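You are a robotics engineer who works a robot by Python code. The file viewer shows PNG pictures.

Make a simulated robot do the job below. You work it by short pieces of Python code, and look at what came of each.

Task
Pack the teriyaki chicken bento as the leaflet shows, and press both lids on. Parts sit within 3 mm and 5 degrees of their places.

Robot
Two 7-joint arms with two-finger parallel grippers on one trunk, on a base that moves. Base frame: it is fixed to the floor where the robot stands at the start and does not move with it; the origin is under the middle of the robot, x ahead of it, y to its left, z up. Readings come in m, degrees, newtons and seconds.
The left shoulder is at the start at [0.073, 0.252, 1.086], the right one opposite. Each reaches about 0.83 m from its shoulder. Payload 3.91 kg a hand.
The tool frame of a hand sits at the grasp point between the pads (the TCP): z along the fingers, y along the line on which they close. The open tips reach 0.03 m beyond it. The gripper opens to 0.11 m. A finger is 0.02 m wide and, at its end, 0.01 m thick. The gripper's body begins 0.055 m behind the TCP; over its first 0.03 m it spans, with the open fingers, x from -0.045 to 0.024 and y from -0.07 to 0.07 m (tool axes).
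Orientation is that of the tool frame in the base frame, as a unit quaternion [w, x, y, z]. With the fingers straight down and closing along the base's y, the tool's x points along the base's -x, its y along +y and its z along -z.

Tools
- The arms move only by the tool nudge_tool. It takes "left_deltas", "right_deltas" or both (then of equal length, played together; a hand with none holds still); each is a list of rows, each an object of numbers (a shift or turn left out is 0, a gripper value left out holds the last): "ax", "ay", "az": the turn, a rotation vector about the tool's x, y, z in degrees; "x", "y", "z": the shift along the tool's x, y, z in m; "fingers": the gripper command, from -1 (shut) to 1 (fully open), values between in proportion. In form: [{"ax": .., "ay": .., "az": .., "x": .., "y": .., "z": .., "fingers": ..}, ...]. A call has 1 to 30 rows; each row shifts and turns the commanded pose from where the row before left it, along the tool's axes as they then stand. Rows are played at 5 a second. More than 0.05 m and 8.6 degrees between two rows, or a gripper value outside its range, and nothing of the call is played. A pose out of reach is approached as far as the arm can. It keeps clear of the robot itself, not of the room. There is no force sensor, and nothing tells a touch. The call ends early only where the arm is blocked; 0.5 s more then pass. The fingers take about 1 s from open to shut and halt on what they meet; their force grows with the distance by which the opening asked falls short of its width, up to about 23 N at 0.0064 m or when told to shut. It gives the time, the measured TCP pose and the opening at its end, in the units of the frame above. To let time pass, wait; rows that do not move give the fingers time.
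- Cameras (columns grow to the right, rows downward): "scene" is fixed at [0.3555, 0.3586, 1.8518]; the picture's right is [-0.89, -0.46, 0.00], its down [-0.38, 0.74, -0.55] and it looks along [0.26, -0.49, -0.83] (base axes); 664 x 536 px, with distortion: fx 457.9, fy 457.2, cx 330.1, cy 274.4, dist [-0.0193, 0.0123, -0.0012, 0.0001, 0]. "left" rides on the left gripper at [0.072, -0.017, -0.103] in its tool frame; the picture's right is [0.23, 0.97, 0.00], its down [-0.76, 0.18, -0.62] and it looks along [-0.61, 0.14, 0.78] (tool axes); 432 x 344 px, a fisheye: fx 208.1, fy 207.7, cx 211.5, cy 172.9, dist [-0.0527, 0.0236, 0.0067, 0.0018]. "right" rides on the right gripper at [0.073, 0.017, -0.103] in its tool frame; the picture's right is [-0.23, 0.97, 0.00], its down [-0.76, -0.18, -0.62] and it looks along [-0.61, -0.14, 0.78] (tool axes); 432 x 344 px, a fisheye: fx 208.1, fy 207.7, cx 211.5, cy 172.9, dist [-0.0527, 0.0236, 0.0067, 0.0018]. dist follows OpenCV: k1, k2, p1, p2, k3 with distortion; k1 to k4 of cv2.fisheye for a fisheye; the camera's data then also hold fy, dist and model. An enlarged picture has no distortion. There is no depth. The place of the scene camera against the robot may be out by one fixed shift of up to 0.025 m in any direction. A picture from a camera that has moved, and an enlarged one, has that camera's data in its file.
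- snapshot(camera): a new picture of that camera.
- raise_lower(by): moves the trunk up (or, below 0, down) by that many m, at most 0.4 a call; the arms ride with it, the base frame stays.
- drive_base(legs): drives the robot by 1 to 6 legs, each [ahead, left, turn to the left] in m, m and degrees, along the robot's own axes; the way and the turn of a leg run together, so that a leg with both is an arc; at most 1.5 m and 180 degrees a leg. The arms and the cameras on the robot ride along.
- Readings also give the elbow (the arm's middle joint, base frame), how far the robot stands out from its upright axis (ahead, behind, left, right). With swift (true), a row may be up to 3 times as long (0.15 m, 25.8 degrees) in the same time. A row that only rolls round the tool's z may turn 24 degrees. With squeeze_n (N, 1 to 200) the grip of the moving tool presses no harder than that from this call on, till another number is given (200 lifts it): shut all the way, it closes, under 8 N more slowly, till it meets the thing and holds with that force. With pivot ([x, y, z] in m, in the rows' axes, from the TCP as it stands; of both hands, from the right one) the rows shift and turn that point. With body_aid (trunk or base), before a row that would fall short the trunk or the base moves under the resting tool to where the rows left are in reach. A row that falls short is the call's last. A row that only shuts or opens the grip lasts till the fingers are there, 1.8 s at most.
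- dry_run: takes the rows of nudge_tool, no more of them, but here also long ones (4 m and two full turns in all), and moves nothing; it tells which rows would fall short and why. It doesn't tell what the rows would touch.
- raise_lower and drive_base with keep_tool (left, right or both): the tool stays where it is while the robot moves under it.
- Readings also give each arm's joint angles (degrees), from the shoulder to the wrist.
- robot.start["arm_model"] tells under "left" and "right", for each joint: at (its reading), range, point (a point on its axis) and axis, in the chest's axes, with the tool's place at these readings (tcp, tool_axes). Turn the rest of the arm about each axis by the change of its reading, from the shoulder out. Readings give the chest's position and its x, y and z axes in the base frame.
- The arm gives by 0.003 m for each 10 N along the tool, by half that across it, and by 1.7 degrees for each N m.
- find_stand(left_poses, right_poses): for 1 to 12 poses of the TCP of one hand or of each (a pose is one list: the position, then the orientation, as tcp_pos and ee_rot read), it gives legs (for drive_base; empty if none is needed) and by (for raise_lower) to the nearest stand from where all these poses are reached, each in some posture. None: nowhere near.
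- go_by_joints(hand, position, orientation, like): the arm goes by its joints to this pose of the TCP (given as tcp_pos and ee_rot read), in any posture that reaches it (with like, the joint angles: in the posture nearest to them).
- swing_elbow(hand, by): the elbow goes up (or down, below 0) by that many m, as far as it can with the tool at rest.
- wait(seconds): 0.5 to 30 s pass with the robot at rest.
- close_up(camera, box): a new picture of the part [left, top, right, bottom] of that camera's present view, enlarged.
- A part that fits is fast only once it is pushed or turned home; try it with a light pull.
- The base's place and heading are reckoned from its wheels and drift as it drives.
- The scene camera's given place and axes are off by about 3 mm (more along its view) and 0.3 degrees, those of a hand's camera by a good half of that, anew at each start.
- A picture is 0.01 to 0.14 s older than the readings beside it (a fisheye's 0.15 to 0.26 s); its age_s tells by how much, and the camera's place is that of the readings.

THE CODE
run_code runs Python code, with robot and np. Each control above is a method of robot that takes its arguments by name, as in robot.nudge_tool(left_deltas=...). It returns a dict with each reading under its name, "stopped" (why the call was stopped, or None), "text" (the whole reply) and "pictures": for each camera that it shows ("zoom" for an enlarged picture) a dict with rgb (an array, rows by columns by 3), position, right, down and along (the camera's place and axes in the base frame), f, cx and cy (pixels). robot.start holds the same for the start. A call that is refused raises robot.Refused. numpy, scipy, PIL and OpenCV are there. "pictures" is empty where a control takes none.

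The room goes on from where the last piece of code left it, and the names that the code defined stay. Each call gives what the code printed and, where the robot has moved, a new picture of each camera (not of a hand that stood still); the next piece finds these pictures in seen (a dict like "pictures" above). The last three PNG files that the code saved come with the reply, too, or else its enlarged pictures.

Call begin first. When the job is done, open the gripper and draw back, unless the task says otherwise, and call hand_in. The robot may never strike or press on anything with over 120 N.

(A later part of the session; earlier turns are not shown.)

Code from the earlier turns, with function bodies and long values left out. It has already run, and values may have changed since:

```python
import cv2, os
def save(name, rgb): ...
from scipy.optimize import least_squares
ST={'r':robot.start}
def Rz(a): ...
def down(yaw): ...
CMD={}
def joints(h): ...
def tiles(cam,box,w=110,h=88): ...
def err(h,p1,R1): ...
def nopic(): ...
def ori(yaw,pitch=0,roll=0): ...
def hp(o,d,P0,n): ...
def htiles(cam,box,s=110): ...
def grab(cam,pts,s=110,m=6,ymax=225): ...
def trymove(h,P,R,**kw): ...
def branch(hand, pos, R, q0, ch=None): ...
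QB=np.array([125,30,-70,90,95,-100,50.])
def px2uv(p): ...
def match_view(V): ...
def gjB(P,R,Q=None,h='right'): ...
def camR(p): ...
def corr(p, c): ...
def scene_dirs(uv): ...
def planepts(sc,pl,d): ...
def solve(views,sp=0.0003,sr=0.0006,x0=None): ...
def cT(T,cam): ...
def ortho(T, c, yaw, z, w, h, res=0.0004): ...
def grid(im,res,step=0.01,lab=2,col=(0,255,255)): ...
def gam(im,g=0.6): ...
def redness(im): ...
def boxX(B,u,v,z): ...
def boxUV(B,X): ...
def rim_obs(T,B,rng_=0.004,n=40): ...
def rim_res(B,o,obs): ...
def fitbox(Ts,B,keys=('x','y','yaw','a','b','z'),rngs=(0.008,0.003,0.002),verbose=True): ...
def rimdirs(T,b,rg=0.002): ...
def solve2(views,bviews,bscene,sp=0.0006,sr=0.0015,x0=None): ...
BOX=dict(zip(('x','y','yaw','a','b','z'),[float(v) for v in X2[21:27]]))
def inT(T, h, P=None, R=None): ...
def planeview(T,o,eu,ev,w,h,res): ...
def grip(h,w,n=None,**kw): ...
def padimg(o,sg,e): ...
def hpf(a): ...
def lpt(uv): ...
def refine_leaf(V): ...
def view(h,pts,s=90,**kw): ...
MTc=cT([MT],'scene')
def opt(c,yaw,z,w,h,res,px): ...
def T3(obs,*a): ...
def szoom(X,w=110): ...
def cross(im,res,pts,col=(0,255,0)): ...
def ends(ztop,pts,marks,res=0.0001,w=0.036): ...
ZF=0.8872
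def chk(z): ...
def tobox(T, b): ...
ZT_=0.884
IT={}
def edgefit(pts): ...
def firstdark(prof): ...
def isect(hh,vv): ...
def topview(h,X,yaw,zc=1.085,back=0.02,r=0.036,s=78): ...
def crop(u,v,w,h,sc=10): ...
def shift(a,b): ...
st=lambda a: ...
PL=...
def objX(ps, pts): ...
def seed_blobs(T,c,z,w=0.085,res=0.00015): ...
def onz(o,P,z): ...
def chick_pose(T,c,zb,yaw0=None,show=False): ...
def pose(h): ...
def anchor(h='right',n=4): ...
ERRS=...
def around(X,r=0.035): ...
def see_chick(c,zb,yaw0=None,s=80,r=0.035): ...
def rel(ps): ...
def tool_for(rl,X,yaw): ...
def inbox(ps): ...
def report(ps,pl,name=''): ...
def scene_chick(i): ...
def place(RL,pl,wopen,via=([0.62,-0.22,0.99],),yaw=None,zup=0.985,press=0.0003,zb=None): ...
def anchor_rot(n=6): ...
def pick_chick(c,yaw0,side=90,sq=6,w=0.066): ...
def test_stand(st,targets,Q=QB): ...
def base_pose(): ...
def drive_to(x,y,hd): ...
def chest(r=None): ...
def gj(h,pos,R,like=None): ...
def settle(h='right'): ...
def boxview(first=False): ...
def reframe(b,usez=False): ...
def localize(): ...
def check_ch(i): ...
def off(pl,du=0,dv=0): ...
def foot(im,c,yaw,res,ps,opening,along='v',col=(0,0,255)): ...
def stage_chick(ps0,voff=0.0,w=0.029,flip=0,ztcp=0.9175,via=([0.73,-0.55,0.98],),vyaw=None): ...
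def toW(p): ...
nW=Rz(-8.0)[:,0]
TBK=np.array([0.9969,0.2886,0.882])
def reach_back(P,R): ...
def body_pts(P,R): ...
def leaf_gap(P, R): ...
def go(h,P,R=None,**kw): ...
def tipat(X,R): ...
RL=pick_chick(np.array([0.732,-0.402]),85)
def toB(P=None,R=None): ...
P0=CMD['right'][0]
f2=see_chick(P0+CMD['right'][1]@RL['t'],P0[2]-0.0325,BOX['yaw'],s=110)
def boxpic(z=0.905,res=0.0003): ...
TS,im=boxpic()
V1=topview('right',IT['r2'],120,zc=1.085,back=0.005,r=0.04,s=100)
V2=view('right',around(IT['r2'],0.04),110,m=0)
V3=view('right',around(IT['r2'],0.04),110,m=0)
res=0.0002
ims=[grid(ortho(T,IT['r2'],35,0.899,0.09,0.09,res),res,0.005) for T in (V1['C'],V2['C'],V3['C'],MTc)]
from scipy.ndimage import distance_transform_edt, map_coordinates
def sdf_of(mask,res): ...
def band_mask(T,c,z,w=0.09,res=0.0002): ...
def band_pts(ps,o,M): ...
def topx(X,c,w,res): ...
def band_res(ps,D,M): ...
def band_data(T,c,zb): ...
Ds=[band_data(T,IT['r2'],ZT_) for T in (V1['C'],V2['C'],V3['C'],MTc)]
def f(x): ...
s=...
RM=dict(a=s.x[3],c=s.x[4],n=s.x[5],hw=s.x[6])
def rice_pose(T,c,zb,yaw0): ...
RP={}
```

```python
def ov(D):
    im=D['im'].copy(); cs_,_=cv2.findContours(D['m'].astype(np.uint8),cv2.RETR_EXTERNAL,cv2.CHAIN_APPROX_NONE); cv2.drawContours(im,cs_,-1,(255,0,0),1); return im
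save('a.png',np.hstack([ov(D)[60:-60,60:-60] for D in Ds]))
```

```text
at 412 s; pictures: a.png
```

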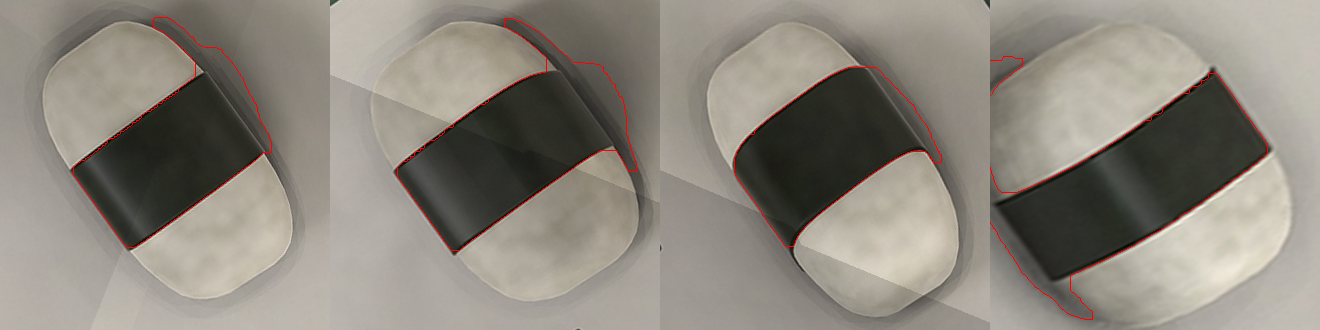

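```python
def band_data(T,c,zb):
    z=zb+0.02; w=0.10; res=0.0002; im=ortho(T,c,0,z,w,w,res); f=cv2.GaussianBlur(im,(0,0),1).astype(float); L=f[...,1]; H=L.shape[0]
    br=np.percentile(L[H//4:-H//4,H//4:-H//4],90)
    m=(L<0.30*br)&(f[...,0]<f[...,1]*1.1+3)&(f[...,1]<f[...,0]*1.3+3)&(im.sum(-1)>0)
    m=cv2.morphologyEx(m.astype(np.uint8),cv2.MORPH_OPEN,np.ones((13,13),np.uint8)); m=cv2.morphologyEx(m,cv2.MORPH_CLOSE,cv2.getStructuringElement(cv2.MORPH_ELLIPSE,(51,51)))
    n,lab,stt,cen=cv2.connectedComponentsWithStats(m); k=1+np.argmin([np.linalg.norm(cen[i]-H/2)+(1e4 if stt[i,4]*(res*1000)**2<200 else 0) for i in range(1,n)])
    return dict(o=T[0]['position'],z=z,c=np.array(c[:2]),im=im,m=lab==k,L=np.log(f.mean(-1)+8),w=w,res=res)
def band_nrm(ps):
    R=Rz(ps[3]); return np.array([-R[:,0]]*24+[R[:,0]]*24+[R[:,1]]*10+[-R[:,1]]*10)
def edge_obs(D,Pz,N,rg,sign=1):
    s=np.arange(-rg,rg+1e-9,0.0001); X=Pz[:,None]+N[:,None]*s[None,:,None]
    pr=map_coordinates(D['L'],topx(X,D['c'],D['w'],D['res']),order=1,mode='nearest'); g=sign*np.gradient(cv2.GaussianBlur(pr,(0,0),sigmaX=1.5,sigmaY=1.0),axis=1)
    j=g.argmax(1); ok=(j>1)&(j<len(s)-2)&(g.max(1)>0.012); return X[np.arange(len(j)),j],ok
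def rice_fit(Ds,ps,M,free=False,rgs=(0.005,0.003,0.0015,0.001)):
    M=dict(M); ps=np.array(ps,float); offs=np.zeros((len(Ds),2))
    for rg in rgs:
        N=band_nrm(ps); O=[edge_obs(D,onz(D['o'],band_pts(ps+[*of,0,0],D['o'],M),D['z']),N,rg) for D,of in zip(Ds,offs)]
        def f(x):
            p=ps+[x[0]/1000,x[1]/1000,0,x[2]]; m=dict(a=x[3]/1000,c=x[4]/1000,n=x[5],hw=x[6]/1000) if free else M; of=x[7:].reshape(-1,2)/1000 if free else offs
            r=[(((onz(D['o'],band_pts(p+[*o2,0,0],D['o'],m),D['z'])-E)*N).sum(1)*1000)[ok] for D,(E,ok),o2 in zip(Ds,O,of)]
            return np.concatenate(r+([x[7:]*0.5] if free else []))
        x0=np.r_[0,0,0,M['a']*1000,M['c']*1000,M['n'],M['hw']*1000,offs.ravel()*1000] if free else np.zeros(3)
        s=least_squares(f,x0,loss='soft_l1',f_scale=0.2,jac=lambda x:np.stack([(f(x+d)-f(x-d))/0.2 for d in np.eye(len(x))*0.1],1)); x=s.x
        ps=ps+[x[0]/1000,x[1]/1000,0,x[2]]
        if free: M=dict(a=x[3]/1000,c=x[4]/1000,n=x[5],hw=x[6]/1000); offs=x[7:].reshape(-1,2)/1000
    return ps,M,offs,round(float(np.sqrt((s.fun**2).mean())),2),[int(ok.sum()) for _,ok in O]
def rice_pose(T,c,zb,yaw0):
    D=band_data(T,c,zb); ys,xs=np.nonzero(D['m']); cc=opt(c,0,D['z'],D['w'],D['w'],D['res'],(xs.mean(),ys.mean())); best=None
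    for y0 in (yaw0,yaw0-9,yaw0+9):
        ps=np.array([cc[0],cc[1],zb,y0]); ps[:2]+=(cc-onz(D['o'],band_pts(ps,D['o'],RM),D['z'])[:48].mean(0))[:2]
        ps,_,_,rms,n=rice_fit([D],ps,RM); sc=rms+0.02*(68-n[0])
        if best is None or sc<best[0]: best=(sc,ps,rms,n[0])
    return dict(ps=best[1],rms=best[2],n=best[3],im=D['im'])
RM=dict(a=0.0173,c=0.015,n=3.3,hw=0.0099)
Ds=[band_data(T,IT['r2'],ZT_) for T in (V1['C'],V2['C'],V3['C'],MTc)]
out=rice_fit(Ds,[0.7532,-0.4835,ZT_,35.3],RM,True,(0.003,0.002,0.0015,0.001,0.001)); print(out); RM=out[1]
for T in (V1['C'],V2['C'],V3['C'],MTc): g=rice_pose(T,IT['r2'],ZT_,35); print(g['ps'],g['rms'],g['n'])
for k,y in (('r1',-20),('r3',-20),('r4',82)): g=rice_pose(MTc,IT[k],ZT_,y); RP[k]=g['ps']; print(k,g['ps'],g['rms'],g['n'])
```

```text
(array([ 0.7527, -0.4831,  0.884 , 36.0752]), {'a': np.float64(0.01672044447939989), 'c': np.float64(0.01498113581440012), 'n': np.float64(3.4945827058184245), 'hw': np.float64(0.009843254014430206)}, array([[ 0.0005,  0.0003],
       [ 0.0002, -0.0003],
       [-0.0004, -0.0008],
       [-0.0002,  0.0009]]), 0.08, [68, 68, 68, 68])
[ 0.7532 -0.4828  0.884  35.9573] 0.04 68
[ 0.7529 -0.4834  0.884  36.1472] 0.03 68
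[ 0.7523 -0.4839  0.884  35.9001] 0.08 68
[ 0.7524 -0.4821  0.884  35.9481] 0.05 68
r1 [  0.7947  -0.6728   0.884  -24.6344] 0.15 68
r3 [  0.7828  -0.3368   0.884  -23.6402] 0.14 68
r4 [ 0.6122 -0.3189  0.884  82.08  ] 0.16 68
at 412 s; pictures: none, as the robot has not moved
```

```python
def see_rice(c,zb,yaw0,s=110,r=0.028):
    V=view('right',around([c[0],c[1],zb+0.018],r),s,m=0); f=rice_pose(V['C'],c,zb,yaw0); f['V']=V
    print('rice',f['ps'].round(4),f['n'],f['rms']); return f
def pick_rice(c,yaw0,side=90,sq=6,w=0.069,zt=0.9185):
    go('right',[c[0],c[1],0.995],down(yaw0+side)); grip('right',w); ERRS[:]=ERRS[-1:]
    go('right',[c[0],c[1],0.978]); go('right',[c[0],c[1],0.965],step=0.015); anchor()
    f=see_rice(c,ZT_,yaw0); ps=f['ps']; assert f['n']>=55 and f['rms']<0.3 and np.linalg.norm(ps[:2]-c[:2])<0.006
    go('right',[ps[0],ps[1],0.955],down(ps[3]+side))
    go('right',[ps[0],ps[1],zt],step=0.008)
    o=grip('right',0.0,2,squeeze_n=sq); print('opening',o); assert 0.054<o<0.062
    go('right',[ps[0],ps[1],0.965],step=0.012)
    f2=see_rice(ps,ZT_+0.965-zt,ps[3],s=130); assert f2['n']>=50
    psm=f2['ps'].copy(); psm[:2]=(psm[:2]+ps[:2])/2; ST['f2']=f2
    return rel(psm)
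def scene_rice(i):
    c=boxX(BOX,*PL['rice'][i],ZF+0.02); f=rice_pose(szoom(c),c,ZF,BOX['yaw']); report(f['ps'],PL['rice'][i],f'scene rice{i} n={f["n"]} rms={f["rms"]}'); return f
go('right',[0.7527,-0.4831,0.995],down(80))
RL=pick_rice(np.array([0.7527,-0.4831]),36); print(RL['t'],joints('right'))
save('a.png',ST['f2']['im'])
```

```text
anchor [ 0.9 -0.1 -0.2] [0.1  0.2  0.33]
rice [ 0.7542 -0.4842  0.884  35.8249] 68 0.04
opening 0.0594
rice [ 0.7542 -0.4846  0.9305 36.1918] 68 0.07
[0.0002 0.0002 0.0345] [109.6 110.6 -71.3 101.9  95.7 -97.4 -85.3]
at 423 s; pictures: scene, right, a.png
```

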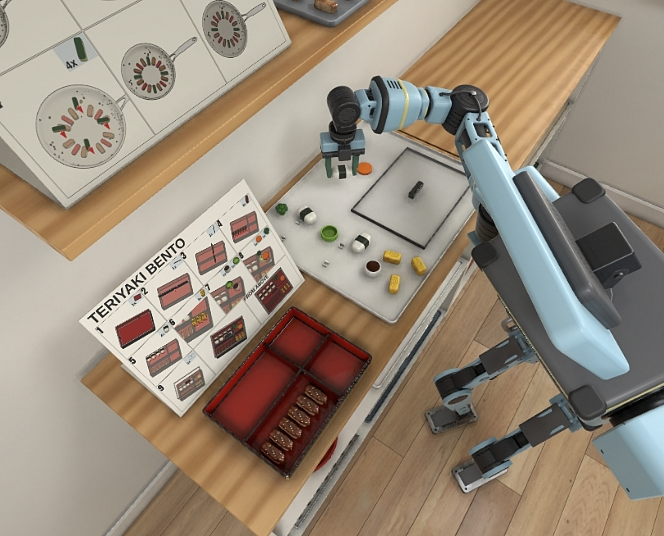

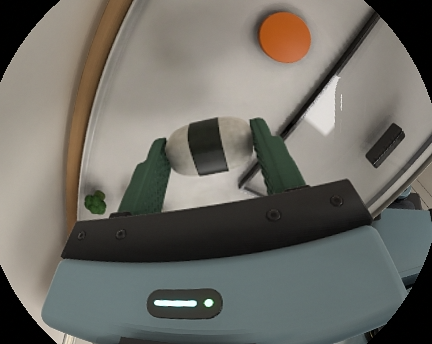

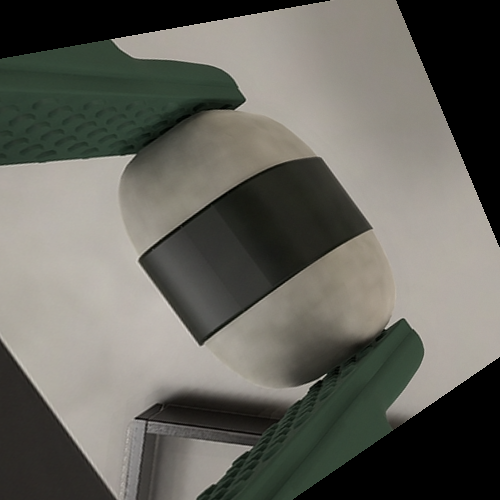

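```python
def check_rice(i):
    f=see_rice(boxX(BOX,*PL['rice'][i],0),ZF,BOX['yaw'],s=100); report(f['ps'],PL['rice'][i],'hand')
place(RL,off(PL['rice'][2],0,-0.3),0.066,via=([0.66,-0.35,0.995],[0.60,-0.15,0.995]),yaw=BOX['yaw']+0.1); check_rice(2)
go('right',[0.60,-0.18,0.995]); scene_rice(2)
go('right',[0.68,-0.40,0.995],down(30)); 
ps0=RP['r1']; R=ori(ps0[3],10); X=objX(ps0,[0,0,0.0075]); print(reach_back(tipat(X,R),R))
grip('right',0.043)
go('right',tipat(X+[-0.04,0.03,0.075],R),R); go('right',tipat(X+[0,0,0.06],R)); ERRS[:]=ERRS[-1:]; go('right',tipat(X+[0,0,0.045],R),step=0.012); anchor()
f=see_rice(ps0,ZT_,ps0[3]); print(joints('right')); save('a.png',f['im'])
```

```text
err [-3.3 -0.8 -1.4] [-0.06  0.25  0.37]
anchor [-0.8 -0.3 -0.8] [0.06 0.16 0.32]
down err [-0.5  0.1 -0.6]
rice [ 0.6376  0.1214  0.8872 -7.6072] 68 0.31
hand du 0.9 dv -0.1 dyaw 0.0
scene rice2 n=64 rms=0.19 du -1.2 dv -0.2 dyaw -0.1
-0.027649521572823212
anchor [0.6 1.1 0.3] [-0.07 -0.14  0.27]
rice [  0.7949  -0.6738   0.884  -24.4513] 68 0.1
[112.9 119.7 -76.7  82.1  87.  -88.9  35.2]
at 449 s; pictures: scene, right, a.png
```

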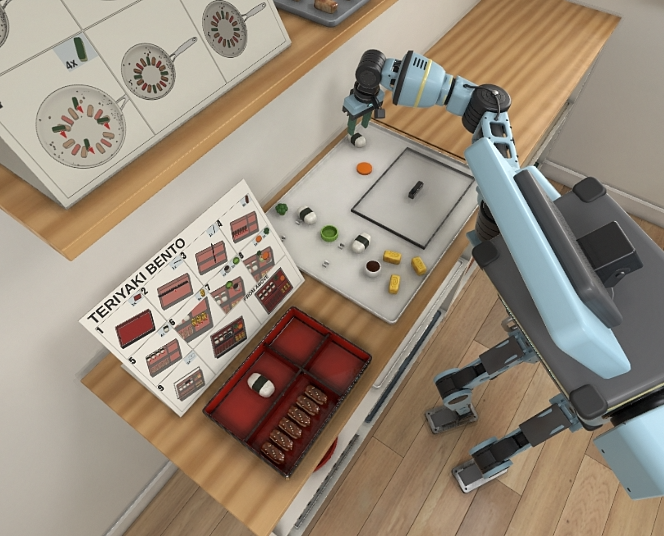

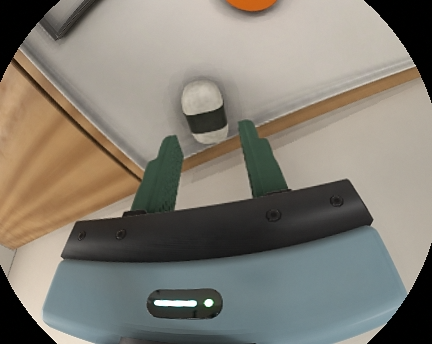

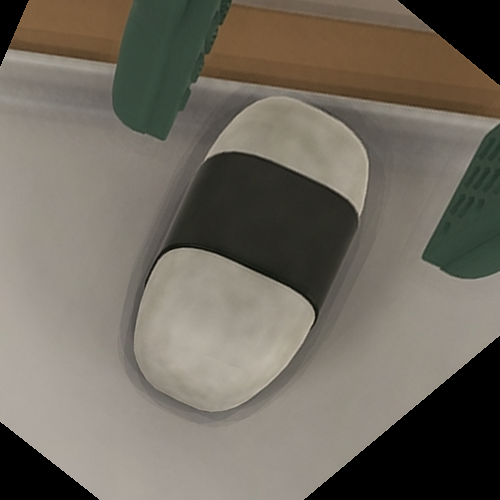

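```python
ps=f['ps']; R=ori(ps[3],10); X=objX(ps,[0,0.001,0.006])
go('right',tipat(X+[0,0,0.035],R),R,step=0.01); go('right',tipat(X,R),step=0.007); print(err('right',*CMD['right'])[0].round(1))
o=grip('right',0.0,2,squeeze_n=6); print(o); assert 0.029<o<0.037
RL=rel(ps); P0=CMD['right'][0]
go('right',P0+[-0.003,0,0.012],step=0.005); go('right',P0+[-0.02,0.01,0.065],step=0.012)
P,R=tool_for(RL,[0.753,-0.475,ZT_],0)
go('right',[P[0],P[1],0.985],R)
go('right',P+[0,0,0.006],step=0.012); go('right',P+[0,0,0.0003],step=0.002,free=False)
grip('right',0.044,1); go('right',[P[0],P[1],0.99],step=0.012)
RL=pick_rice(np.array([0.753,-0.475]),0); print(joints('right'))
place(RL,off(PL['rice'][3],0.4,0),0.066,via=([0.66,-0.35,0.995],[0.60,-0.15,0.995]),yaw=BOX['yaw']); check_rice(3)
go('right',[0.60,-0.18,0.995]); scene_rice(2); scene_rice(3)
nopic()
```

```text
[2.4 0.1 0.5]
0.0334
anchor [ 0.3 -0.5  0. ] [ 0.24 -0.08 -0.07]
rice [ 0.7537 -0.4773  0.884   0.0787] 68 0.26
opening 0.0592
rice [ 0.7533 -0.477   0.9305  0.2404] 68 0.16
[111.6 109.9 -72.3 102.4  95.2 -98.  -48.4]
anchor [-0.2 -0.5  0.3] [0.03 0.03 0.18]
down err [-0.6  0.5  0.8]
rice [ 0.6323  0.0845  0.8872 -6.8933] 59 0.17
hand du -4.6 dv -0.5 dyaw 0.7
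scene rice2 n=40 rms=0.37 du 17.1 dv -1.6 dyaw -8.9
scene rice3 n=51 rms=0.32 du -9.1 dv -0.8 dyaw 4.3
at 488 s; pictures: scene, right
```

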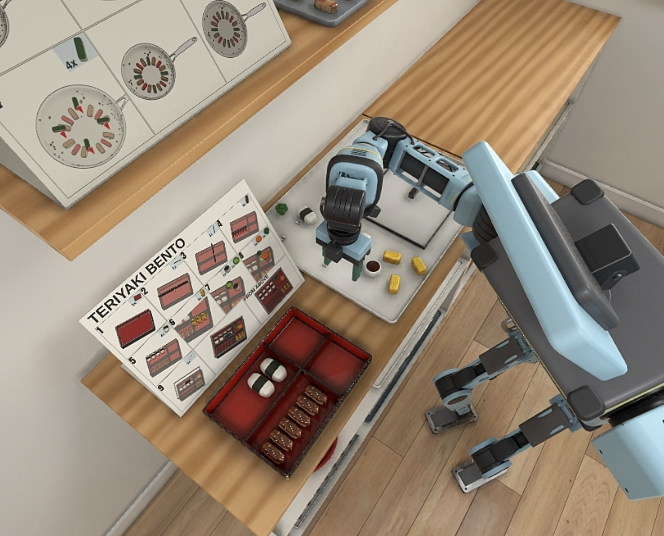

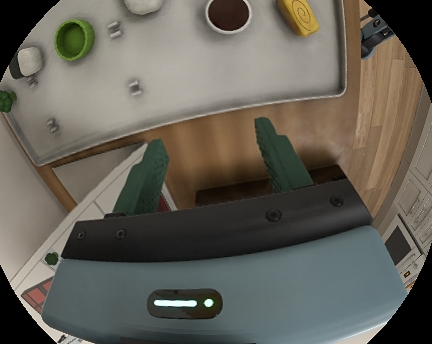

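```python
def rice_near(T,i):
    c=boxX(BOX,*PL['rice'][i],ZF); D=band_data(T,c,ZF); ps,_,_,rms,n=rice_fit([D],[c[0],c[1],ZF,BOX['yaw']],RM,rgs=(0.0025,0.0015,0.001))
    im=gam(D['im'],0.7)
    for p in topx(onz(D['o'],band_pts(ps,D['o'],RM),D['z']),D['c'],D['w'],D['res']).T: cv2.circle(im,(int(round(p[1])),int(round(p[0]))),1,(0,255,0),-1)
    return dict(ps=ps,rms=rms,n=n[0],im=im[70:-70,70:-70])
def scene_rice(i):
    f=rice_near(szoom(boxX(BOX,*PL['rice'][i],ZF+0.02)),i); report(f['ps'],PL['rice'][i],f'scene rice{i} n={f["n"]} rms={f["rms"]}'); return f
def check_rice(i):
    V=view('right',around(boxX(BOX,*PL['rice'][i],ZF+0.018),0.028),100,m=0); f=rice_near(V['C'],i); report(f['ps'],PL['rice'][i],f'hand rice{i} n={f["n"]} rms={f["rms"]}'); return f
save('a.png',np.hstack([scene_rice(2)['im'],scene_rice(3)['im']]))
```

```text
scene rice2 n=65 rms=0.3 du -1.3 dv -0.2 dyaw -0.5
scene rice3 n=62 rms=0.11 du -1.9 dv -0.4 dyaw -0.3
at 488 s; pictures: a.png
```

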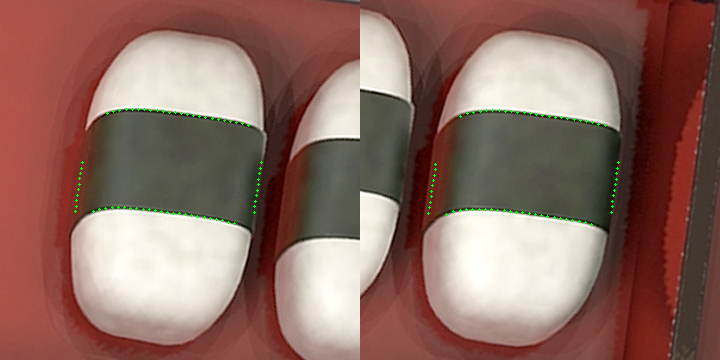

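```python
def sym_center(mask,res,angs=np.arange(0,180,15)):
    ys,xs=np.nonzero(mask); H,W=mask.shape; u=(xs-(W-1)/2)*res; v=-(ys-(H-1)/2)*res; A=[];b=[];wd=[]
    for a in np.radians(angs):
        d=u*np.cos(a)+v*np.sin(a); A.append([np.cos(a),np.sin(a)]); b.append((d.max()+d.min())/2); wd.append(d.max()-d.min()+res)
    x=np.linalg.lstsq(np.array(A),np.array(b),rcond=None)[0]; return x,np.std(np.array(A)@x-b),np.array(wd)
def rice_sil(T,i):
    res=0.00015; im=ortho(T,boxX(BOX,*PL['rice'][i],0),BOX['yaw'],ZF+0.015,0.07,0.08,res); f=cv2.GaussianBlur(im,(0,0),1).astype(float)
    br=np.percentile(f[...,1],92); m=((f[...,1]>0.42*br)&(f[...,1]>0.62*f[...,0])).astype(np.uint8); m=cv2.morphologyEx(m,cv2.MORPH_OPEN,np.ones((9,9),np.uint8))
    n,lab,stt,cen=cv2.connectedComponentsWithStats(m); H,W=m.shape; ks={lab[int(H/2+s*0.02/res),W//2] for s in (-1,1)}-{0}
    M=np.isin(lab,list(ks)); x,sd,wd=sym_center(M,res); im=gam(im,0.7); cs_,_=cv2.findContours(M.astype(np.uint8),cv2.RETR_EXTERNAL,cv2.CHAIN_APPROX_NONE); cv2.drawContours(im,cs_,-1,(0,255,0),1)
    print(f'  outline rice{i} du {x[0]*1000:.1f} dv {x[1]*1000:.1f} asym {sd*1000:.2f} size {wd[0]*1000:.1f} x {wd[6]*1000:.1f}'); return im
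def scene_rice(i):
    T=szoom(boxX(BOX,*PL['rice'][i],ZF+0.02)); f=rice_near(T,i); print(f'scene rice{i} dyaw {inbox(f["ps"])[2]:.1f}'); return rice_sil(T,i)
def check_rice(i):
    V=view('right',around(boxX(BOX,*PL['rice'][i],ZF+0.018),0.03),110,m=0); f=rice_near(V['C'],i); print(f'hand rice{i} dyaw {inbox(f["ps"])[2]:.1f}'); return rice_sil(V['C'],i)
save('a.png',np.hstack([scene_rice(2),scene_rice(3)])[::2,::2])
```

```text
scene rice2 dyaw -0.9
  outline rice2 du -1.2 dv -0.0 asym 0.07 size 35.5 x 61.9
scene rice3 dyaw -0.3
  outline rice3 du -2.4 dv -0.3 asym 0.32 size 35.4 x 62.1
at 488 s; pictures: a.png
```

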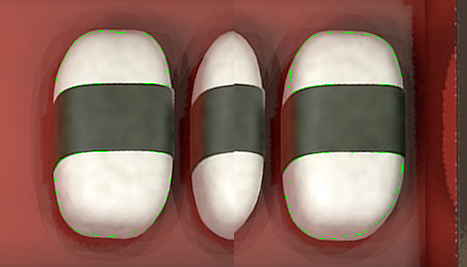

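```python
go('right',boxX(BOX,-0.03,0.0,1.0),down(BOX['yaw']+90))
go('right',boxX(BOX,-0.062,0.055,1.02))
V=boxview(); C=tobox(V['C'],V['b']); print(boxUV(BOX,C[0]['position']))
ims=[rice_sil(C,2),rice_sil(C,3)]
for i in (2,3): f=rice_near(C,i); report(f['ps'],PL['rice'][i],'band')
im=gam(ortho(C,boxX(BOX,0,0.054,0),BOX['yaw'],ZF+0.015,0.14,0.08,0.00015),0.7)
save('a.png',cross(grid(im,0.00015,0.005),0.00015,[(PL['rice'][i][0]+s*0.0167,0) for i in (2,3) for s in (-1,1)]))
```

```text
[(11, 0.19, 0.3), (21, -0.03, 0.16), (1, -0.0, 0.0)]
box seen at d(mm) [ 0.2 -0.3 -0.9] dyaw 0.23
[0.0089 0.0365 1.1212]
  outline rice2 du 5.0 dv -5.3 asym 1.94 size 49.2 x 64.8
  outline rice3 du -1.6 dv -0.4 asym 0.18 size 32.4 x 59.2
band du -0.4 dv 0.2 dyaw 0.0
band du -0.8 dv -0.1 dyaw -0.1
at 492 s; pictures: scene, right, a.png
```

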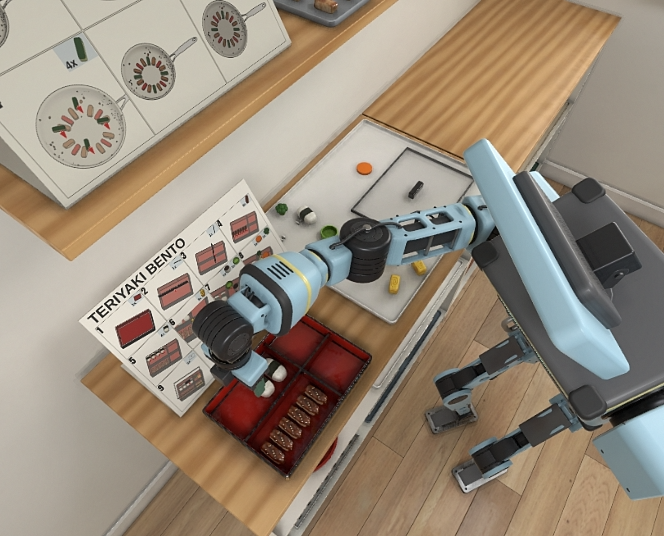

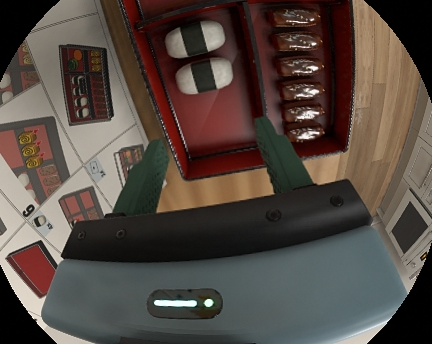

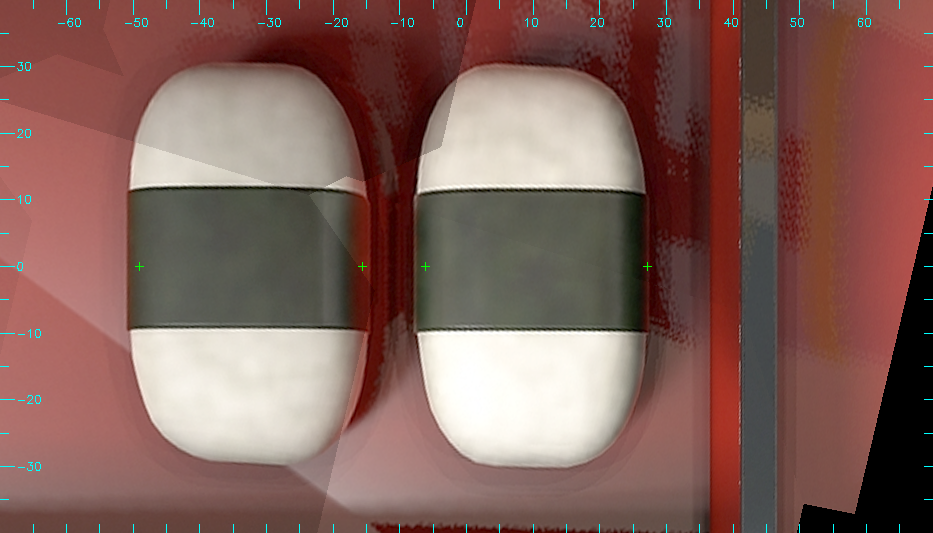

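```python
def adjust(pl,du,dv,dyaw,w,zt,sq=5,yaw=90,cur=(0,0)):
    # part lies at pl+cur (mm); shift it by du,dv (mm), turn by dyaw
    p=off(pl,*cur); R=down(BOX['yaw']+yaw); grip('right',w)
    go('right',boxX(BOX,*p,0.985),R); ERRS[:]=ERRS[-1:]; go('right',boxX(BOX,*p,0.965),step=0.012); anchor()
    go('right',boxX(BOX,*p,zt),step=0.007); print('opening',grip('right',0,1,squeeze_n=sq))
    go('right',boxX(BOX,*p,zt+0.003),step=0.003)
    p2=off(p,du,dv); go('right',boxX(BOX,*p2,zt+0.003),down(BOX['yaw']+yaw+dyaw)); go('right',boxX(BOX,*p2,zt),step=0.002,free=False)
    grip('right',w-0.001,1); go('right',boxX(BOX,*p2,zt+0.012),step=0.005); go('right',boxX(BOX,*p2,0.99),step=0.015)
adjust(PL['rice'][3],1.7,0.2,0,0.067,0.922,cur=(-1.7,-0.2))
go('right',[0.60,-0.18,0.995]); ims=[scene_rice(2),scene_rice(3)]
nopic()
```

```text
anchor [-0.5  0.2 -0.5] [ 0.2  -0.05  0.1 ]
opening 0.0591
scene rice2 dyaw -0.3
  outline rice2 du -1.2 dv -0.0 asym 0.08 size 35.5 x 61.9
scene rice3 dyaw 0.1
  outline rice3 du -1.0 dv 0.6 asym 0.25 size 35.2 x 62.2
at 505 s; pictures: scene, right
```

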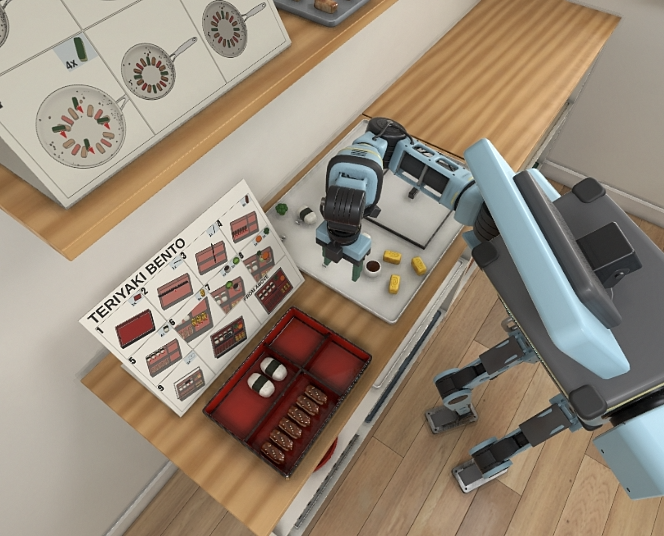

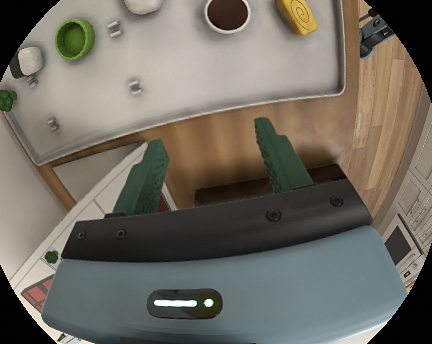

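```python
tg3={'rice1':(boxX(BOX,*PL['rice'][0],0),82),'r3':(IT['r3'],66),'r4':(IT['r4'],-8),'e1':(IT['e1'],80),'e2':(IT['e2'],60),'e3':(IT['e3'],0),'egg3':(boxX(BOX,*PL['egg'][2],0),82),'sauce':(IT['sauce'],40)}
test_stand((0.0165,-0.005,35),tg3)
go('right',[0.60,-0.18,1.01])
drive_to(0.0165,-0.005,35); settle(); print(joints('right'))
V=localize()
nopic()
```

```text
rice1 [ 134.   24. -112.   66.  108.  -80.   -9.] m35 e0.00 ez1.15 | [ 141.   22. -112.   63.  113.  -87.  -11.] m28 e0.00 ez1.19
r3 [ 137.   80. -107.   59.   93.  -91.  -52.] m24 e0.00 ez1.10 | [ 140.   78.  -97.   55.   86. -102.  -54.] m13 e0.00 ez1.12
r4 [ 84. 112. -62. 109. 100. -80.  43.] m35 e0.00 ez1.16 | [ 71. 118. -44. 107. 110. -84.  40.] m29 e0.00 ez1.20
e1 [102. 123. -76. 127.  97. -83. -39.] m17 e0.00 ez1.14 | [ 92. 126. -58. 125. 108. -87. -42.] m19 e0.00 ez1.18
e2 [108. 134. -80. 139.  96. -84. -19.] m5 e0.00 ez1.14 | [103. 135. -63. 136. 109. -91. -21.] m8 e0.00 ez1.17
e3 [ 98. 118. -70. 140.  97. -82.  58.] m4 e0.00 ez1.15 | [ 89. 122. -49. 137. 111. -87.  55.] m7 e0.00 ez1.19
egg3 [ 138.   68. -105.  130.   95.  -87.   14.] m14 e0.00 ez1.12 | [142.  68. -95. 127. 105. -96.  13.] m17 e0.00 ez1.14
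sauce [ 88. 113. -63. 126.  98. -80.  10.] m18 e0.00 ez1.15 | [ 77. 119. -44. 123. 110. -85.   7.] m21 e0.00 ez1.20
base [ 0.013  0.003 34.631] [0.574, 0.306, 0.639, 0.623]
[ 123.1   68.7  -72.   122.5  102.  -106.5   21.4]
[(36, 0.0, 0.03), (7, -0.0, 0.12), (12, 0.01, 0.03)]
box seen at d(mm) [-2.3  4.1  0. ] dyaw -0.01
[(25, -0.01, 0.05), (1, -0.21, 0.0), (17, 0.02, 0.09), (18, 0.0, 0.02)]
box seen at d(mm) [-0.7 -0.1  0.6] dyaw 0.19
at 516 s; pictures: scene, right, left
```

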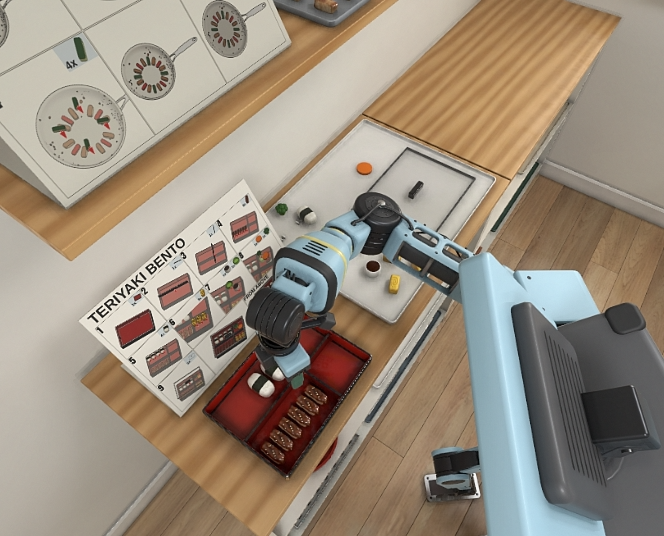

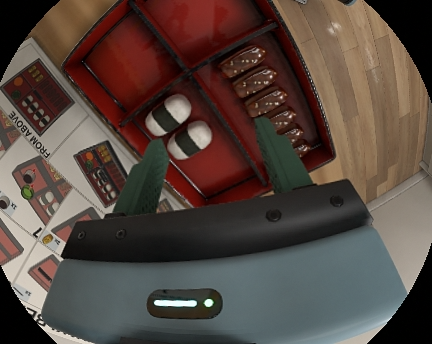

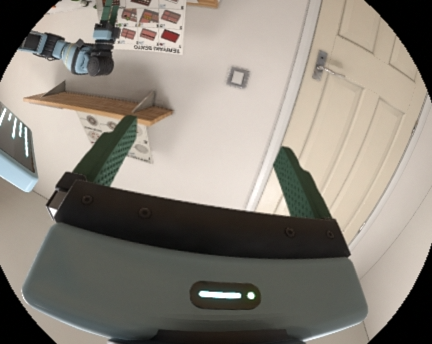

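```python
def ensureB(P=(0.60,-0.15,1.0),R=None):
    p0=CMD['right'][0]; go('right',[p0[0],p0[1],max(p0[2],0.995)])
    go('right',P,R)
    if joints('right')[0]<85:
        print('switch',joints('right')); go('right',[P[0],P[1],1.04]); toB()
go('right',[0.60,-0.10,1.0],down(66)); go('right',[0.68,-0.28,1.0])
RL=pick_rice(RP['r3'][:2],RP['r3'][3])
go('right',[0.68,-0.28,0.995]); ensureB((0.60,-0.12,1.0),down(82))
place(RL,off(PL['rice'][1],0.6,0),0.066,via=()); 
go('right',[0.58,-0.15,0.995],down(40)); scene_rice(1)
RL=pick_rice(RP['r4'][:2],RP['r4'][3]-180)
ensureB((0.60,-0.12,1.0),down(60))
place(RL,off(PL['rice'][0],0.6,0),0.066,via=()); 
go('right',[0.58,-0.15,0.995],down(60))
save('a.png',np.hstack([scene_rice(i) for i in range(4)])[::2,::2])
```

```text
anchor [-0.3 -0.1 -0.5] [ 0.11  0.12 -0.1 ]
rice [  0.7827  -0.3376   0.884  -23.0442] 67 0.25
opening 0.0593
rice [  0.7816  -0.3394   0.9305 -23.1549] 68 0.1
anchor [ 1.   1.1 -0.3] [ 0.07  0.27 -0.34]
down err [ 0.7 -0.1  1.4]
scene rice1 dyaw -0.4
  outline rice1 du 0.2 dv 0.7 asym 0.18 size 34.9 x 62.1
anchor [-0.3  0.4 -0.7] [ 0.11 -0.01 -0.32]
rice [  0.6113  -0.3198   0.884  -98.0239] 68 0.09
opening 0.0595
rice [  0.611   -0.3193   0.9305 -98.0149] 68 0.11
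anchor [ 0.3 -0.6  0.9] [-0.17 -0.15 -0.29]
down err [ 0.2  1.  -0.6]
scene rice0 dyaw -0.3
  outline rice0 du 0.7 dv 0.8 asym 0.22 size 32.4 x 61.6
scene rice1 dyaw 0.9
  outline rice1 du 0.4 dv 0.7 asym 0.18 size 34.2 x 62.1
scene rice2 dyaw -1.0
  outline rice2 du -0.8 dv -0.1 asym 0.19 size 34.0 x 61.6
scene rice3 dyaw 0.2
  outline rice3 du -0.4 dv 0.3 asym 0.31 size 34.6 x 62.2
at 568 s; pictures: scene, right, a.png
```

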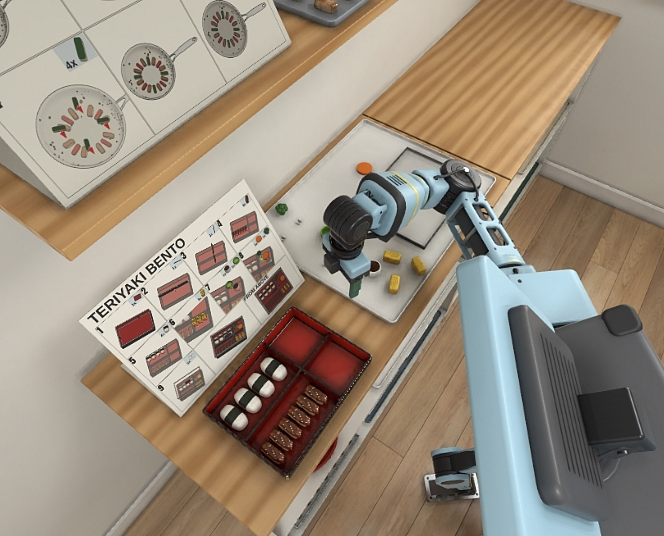

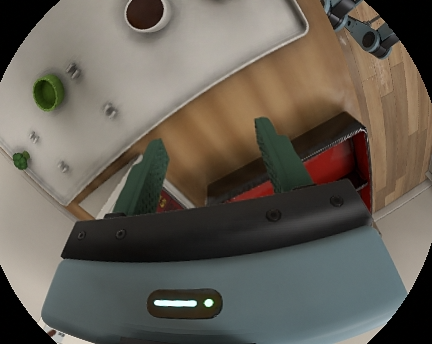

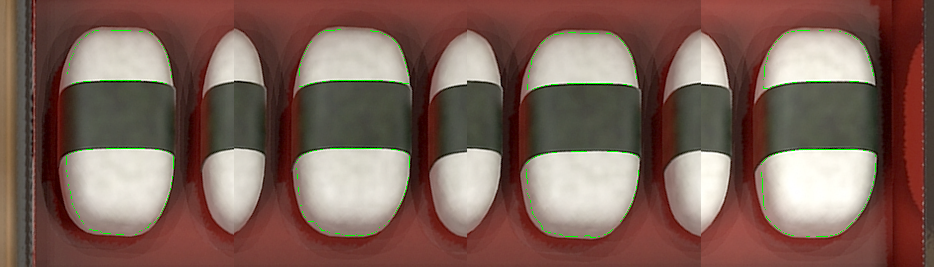

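```python
VE=topview('right',np.array([0.50,-0.283,0.9]),0,zc=1.11,back=0.04,r=0.075,s=100)
res=0.0002
im=gam(ortho(VE['C'],[0.50,-0.283],0,0.905,0.17,0.17,res),0.8)
save('a.png',grid(im,res))
def ymask(im):
    f=cv2.GaussianBlur(im,(0,0),1).astype(float); m=((f[...,1]-f[...,2])/(f[...,1]+12)>0.42)&(f[...,1]>0.52*f[...,0])&(f[...,1]<1.02*f[...,0])
    m=cv2.morphologyEx(m.astype(np.uint8),cv2.MORPH_CLOSE,np.ones((7,7),np.uint8)); return cv2.morphologyEx(m,cv2.MORPH_OPEN,np.ones((11,11),np.uint8))
ANG=np.radians(np.arange(0,360,7.5)); DIRS=np.stack([np.cos(ANG),np.sin(ANG)],1)
def sil_data(T,c,z,maskf,w=0.09,res=0.0002):
    im=ortho(T,c,0,z,w,w,res); m=maskf(im); n,lab,stt,cen=cv2.connectedComponentsWithStats(m); H=m.shape[0]
    k=1+np.argmin([np.linalg.norm(cen[i]-H/2)+(1e4 if stt[i,4]*(res*1000)**2<200 else 0) for i in range(1,n)]); M=lab==k
    ys,xs=np.nonzero(M); P=np.stack([c[0]-(ys-(H-1)/2)*res,c[1]-(xs-(H-1)/2)*res],1)
    im=im.copy(); cs_,_=cv2.findContours(M.astype(np.uint8),cv2.RETR_EXTERNAL,cv2.CHAIN_APPROX_NONE); cv2.drawContours(im,cs_,-1,(0,255,0),1)
    return dict(sup=(P@DIRS.T).max(0)+res/2,o=T[0]['position'],z=z,im=im,cen=P.mean(0),pts=P)
sph=np.random.default_rng(1).normal(size=(1500,3)); sph/=np.linalg.norm(sph,axis=1)[:,None]
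def rbox(M): 
    a,b,h,r=M; return np.sign(sph)*np.array([a-r,b-r,h/2-r])+sph*r+[0,0,h/2]
def sil_res(ps,D,pts): return ((onz(D['o'],objX(ps,pts),D['z'])[:,:2]@DIRS.T).max(0)-D['sup'])*1000
def numjac(f,h=0.1): return lambda x:np.stack([(f(x+d)-f(x-d))/(2*h) for d in np.eye(len(x))*h],1)
EM=np.array([0.0115,0.0225,0.024,0.004])
def egg_pose(T,c,zb,yaw0=None):
    D=sil_data(T,c,zb+EM[2]/2,ymask); best=None; pts=rbox(EM)
    for y0 in ([yaw0] if yaw0 is not None else (0,45,90,135)):
        f=lambda x:sil_res([D['cen'][0]+x[0]/1000,D['cen'][1]+x[1]/1000,zb,y0+x[2]],D,pts)
        s=least_squares(f,np.zeros(3),jac=numjac(f),loss='soft_l1',f_scale=0.3)
        if best is None or s.cost<best[0]: best=(s.cost,np.array([D['cen'][0]+s.x[0]/1000,D['cen'][1]+s.x[1]/1000,zb,y0+s.x[2]]),s.fun)
    return dict(ps=best[1],rms=round(float(np.sqrt((best[2]**2).mean())),2),im=D['im'],D=D)
EP={}; DD=[]
for k in ('e1','e2','e3'):
    a=egg_pose(VE['C'],IT[k],ZT_); b=egg_pose(MTc,IT[k],ZT_,a['ps'][3]); EP[k]=a['ps']; DD.append((a['D'],b['D'])); print(k,a['ps'],a['rms'],b['ps'],b['rms'])
def f(x):
    pts=rbox(x[:4]/1000); return np.concatenate([sil_res(EP[k]+[x[4+3*i]/1000+(x[13]/1000 if j else 0),x[5+3*i]/1000+(x[14]/1000 if j else 0),0,x[6+3*i]],D,pts) for i,k in enumerate(EP) for j,D in enumerate(DD[i])]+[x[13:]*0.7])
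s=least_squares(f,np.r_[EM*1000,np.zeros(11)],jac=numjac(f),loss='soft_l1',f_scale=0.3); print(s.x.round(2),s.fun.std()); EM=s.x[:4]/1000
save('b.png',np.hstack([D['im'][60:-60,60:-60] for d in DD for D in d])[::2,::2])
```

```text
e1 [ 0.524  -0.3167  0.884   7.5048] 2.48 [ 0.5242 -0.3152  0.884   8.585 ] 1.56
e2 [  0.455   -0.3231   0.884  142.4759] 1.62 [  0.4551  -0.3213   0.884  141.4694] 1.8
e3 [  0.4877  -0.2456   0.884  -75.0219] 1.72 [  0.4874  -0.2431   0.884  -75.0131] 1.48
[10.24 21.42 24.45  4.28  0.93 -0.24  3.7   0.57 -0.13 -3.17  0.5   0.63  1.33 -0.6   1.71] 0.4905584824941793
at 571 s; pictures: scene, right, a.png, b.png
```

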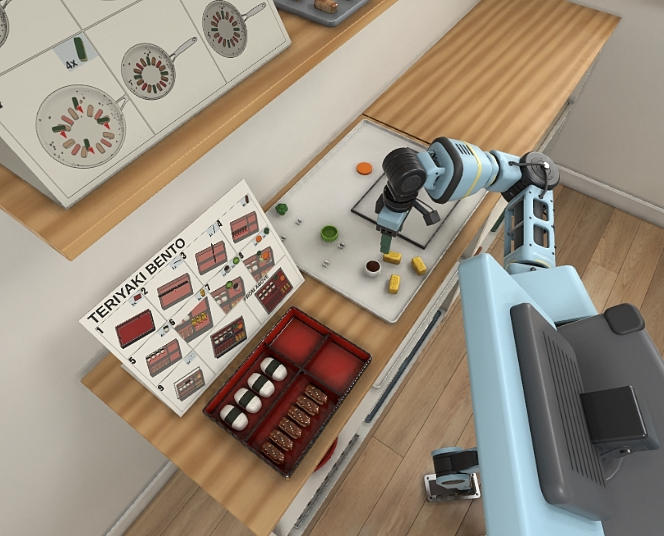

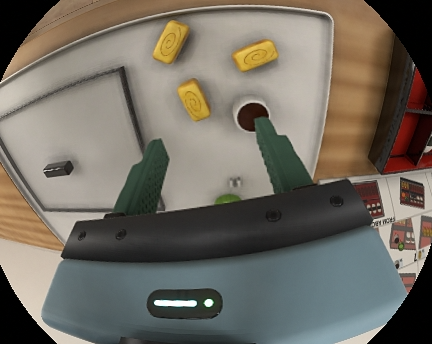

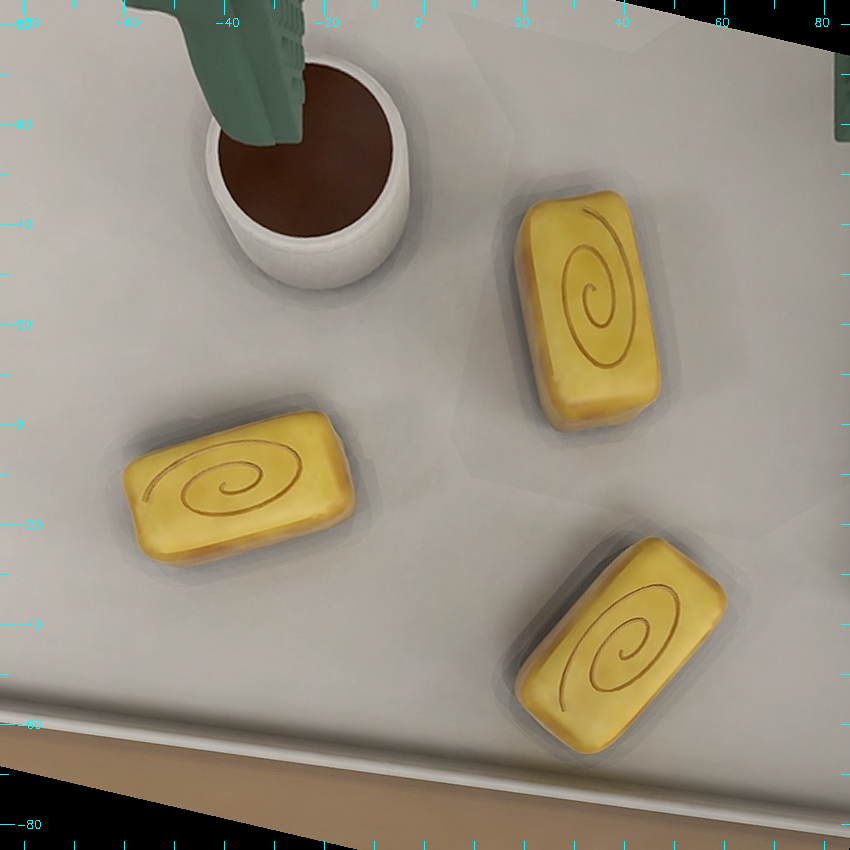

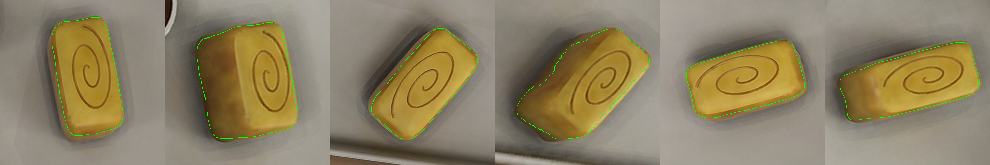

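```python
def ymask(im):
    f=cv2.GaussianBlur(im,(0,0),1).astype(float); m=((f[...,1]-f[...,2])/(f[...,1]+12)>0.22)&(f[...,1]>0.52*f[...,0])&(f[...,1]<1.02*f[...,0])
    m=cv2.morphologyEx(m.astype(np.uint8),cv2.MORPH_CLOSE,np.ones((7,7),np.uint8)); return cv2.morphologyEx(m,cv2.MORPH_OPEN,np.ones((15,15),np.uint8))
th_,ph_=np.meshgrid(np.linspace(0,2*np.pi,48,endpoint=False)+1e-3,np.linspace(-np.pi/2+.02,np.pi/2-.02,24))
sph=np.stack([np.cos(ph_)*np.cos(th_),np.cos(ph_)*np.sin(th_),np.sin(ph_)],-1).reshape(-1,3)
EM=np.array([0.011,0.022,0.024,0.005]); EY=dict(e1=8,e2=141,e3=105)
for it in range(2):
    DD=[]
    for k in ('e1','e2','e3'):
        a=egg_pose(VE['C'],IT[k],ZT_,EY[k]); b=egg_pose(MTc,IT[k],ZT_,EY[k]); EP[k]=a['ps']; DD.append((a['D'],b['D'])); print(k,a['ps'],a['rms'],b['ps'],b['rms'])
    s=least_squares(f,np.r_[EM*1000,np.zeros(11)],jac=numjac(f),loss='soft_l1',f_scale=0.3); print(s.x.round(2),s.fun.std()); EM=s.x[:4]/1000
ims=[]
for k in EP:
    im=gam(ortho(VE['C'],EP[k],EP[k][3],ZT_+EM[2],0.05,0.08,0.0002),0.8); foot(im,EP[k],EP[k][3],0.0002,EP[k],0.052); ims.append(grid(im,0.0002,0.005))
save('a.png',np.hstack(ims))
```

```text
e1 [ 0.5246 -0.3166  0.884  10.7997] 0.2 [ 0.5242 -0.3154  0.884  10.3645] 0.55
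e2 [  0.4557  -0.3231   0.884  139.3237] 0.31 [  0.455   -0.3215   0.884  138.15  ] 0.47
e3 [  0.488   -0.2451   0.884  105.656 ] 0.18 [  0.4877  -0.2434   0.884  104.2833] 0.52
[11.07 22.04 24.67  4.82 -0.06 -0.09 -0.05 -0.17  0.16 -0.26  0.01  0.07 -0.3  -0.42  1.77] 0.29008211126124345
e1 [ 0.5244 -0.3166  0.884  11.026 ] 0.28 [ 0.5242 -0.3151  0.884  10.5473] 0.25
e2 [  0.4557  -0.3229   0.884  139.1698] 0.25 [  0.4549  -0.3212   0.884  138.6056] 0.22
e3 [  0.4879  -0.2452   0.884  105.7785] 0.2 [  0.4876  -0.2431   0.884  104.6511] 0.26
[11.07 22.05 24.68  4.83  0.15 -0.18 -0.29 -0.15 -0.02 -0.2   0.1   0.19 -0.39 -0.41  1.78] 0.2896945340730448
at 571 s; pictures: a.png
```

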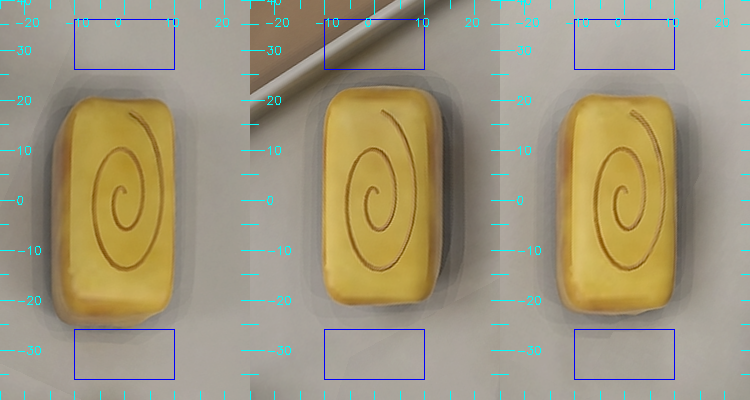

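```python
def see_egg(c,zb,yaw0,s=120,r=0.026):
    V=view('right',around([c[0],c[1],zb+0.014],r),s,m=0); f=egg_pose(V['C'],c,zb,yaw0); f['V']=V
    print('egg',f['ps'].round(4),f['rms']); return f
def pick_egg(c,yaw0,sq=5,w=0.054,zt=0.9175):
    go('right',[c[0],c[1],0.99],down(yaw0+90)); grip('right',w); ERRS[:]=ERRS[-1:]
    go('right',[c[0],c[1],0.978]); go('right',[c[0],c[1],0.966],step=0.015); anchor()
    f=see_egg(c,ZT_,yaw0,s=100); ps=f['ps']; assert f['rms']<0.6 and np.linalg.norm(ps[:2]-c[:2])<0.006
    go('right',[ps[0],ps[1],0.95],down(ps[3]+90))
    go('right',[ps[0],ps[1],zt],step=0.008)
    o=grip('right',0.0,2,squeeze_n=sq); print('opening',o); assert 0.040<o<0.047
    go('right',[ps[0],ps[1],0.965],step=0.012)
    f2=see_egg(ps,ZT_+0.965-zt,ps[3],s=130); ST['f2']=f2
    psm=ps.copy(); psm[2]=f2['ps'][2]
    if f2['rms']<0.7: psm[:2]=(f2['ps'][:2]+ps[:2])/2; psm[3]=(f2['ps'][3]+ps[3])/2
    return rel(psm)
def scene_egg(i):
    c=boxX(BOX,*PL['egg'][i],ZF+0.012); f=egg_pose(szoom(c),c,ZF,BOX['yaw']); report(f['ps'],PL['egg'][i],f'scene egg{i} rms={f["rms"]}'); return gam(f['im'][60:-60,60:-60],0.7)
go('right',[0.54,-0.28,0.995],down(60))
RL=pick_egg(EP['e1'][:2],EP['e1'][3]); print(joints('right'))
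ensureB((0.58,-0.12,1.0),down(82))
place(RL,off(PL['egg'][0],0,-0.3),0.053,via=())
go('right',[0.58,-0.22,0.995],down(140)); a=scene_egg(0)
RL=pick_egg(EP['e3'][:2],EP['e3'][3]); print(joints('right'))
ensureB((0.58,-0.12,1.0),down(100))
place(RL,off(PL['egg'][1],0,-0.3),0.053,via=())
go('right',[0.58,-0.25,0.995],down(120))
save('a.png',np.hstack([scene_egg(0),scene_egg(1),ST['f2']['im'][60:-60,60:-60]]))
```

```text
anchor [-0.4  0.6 -0. ] [ 0.09  0.17 -0.07]
egg [ 0.5243 -0.3163  0.884   9.1953] 0.2
opening 0.0451
egg [  0.5185  -0.3017   0.9315 -31.2   ] 8.22
[111.  120.7 -71.1 125.4 100.3 -95.7 -58.3]
anchor [ 0.8 -0.8  0. ] [-0.09 -0.08 -0.3 ]
down err [-1.2  1.3 -0.2]
scene egg0 rms=1.75 du -0.3 dv -0.2 dyaw 1.9
anchor [-0.4  0.2  0.3] [-0.06 -0.12 -0.24]
egg [  0.4885  -0.2443   0.884  104.0005] 0.33
opening 0.0452
egg [ 0.4729 -0.2495  0.9315 80.0907] 8.17
[ 113.3  115.2  -69.9  137.7  102.1  -96.6 -135.4]
anchor [0.4 0.7 0.8] [-0.01  0.19  0.02]
down err [-0.4 -0.8 -0.3]
scene egg0 rms=1.7 du -0.2 dv -0.2 dyaw 1.6
scene egg1 rms=0.44 du -0.3 dv -0.5 dyaw 1.2
at 622 s; pictures: scene, right, a.png
```

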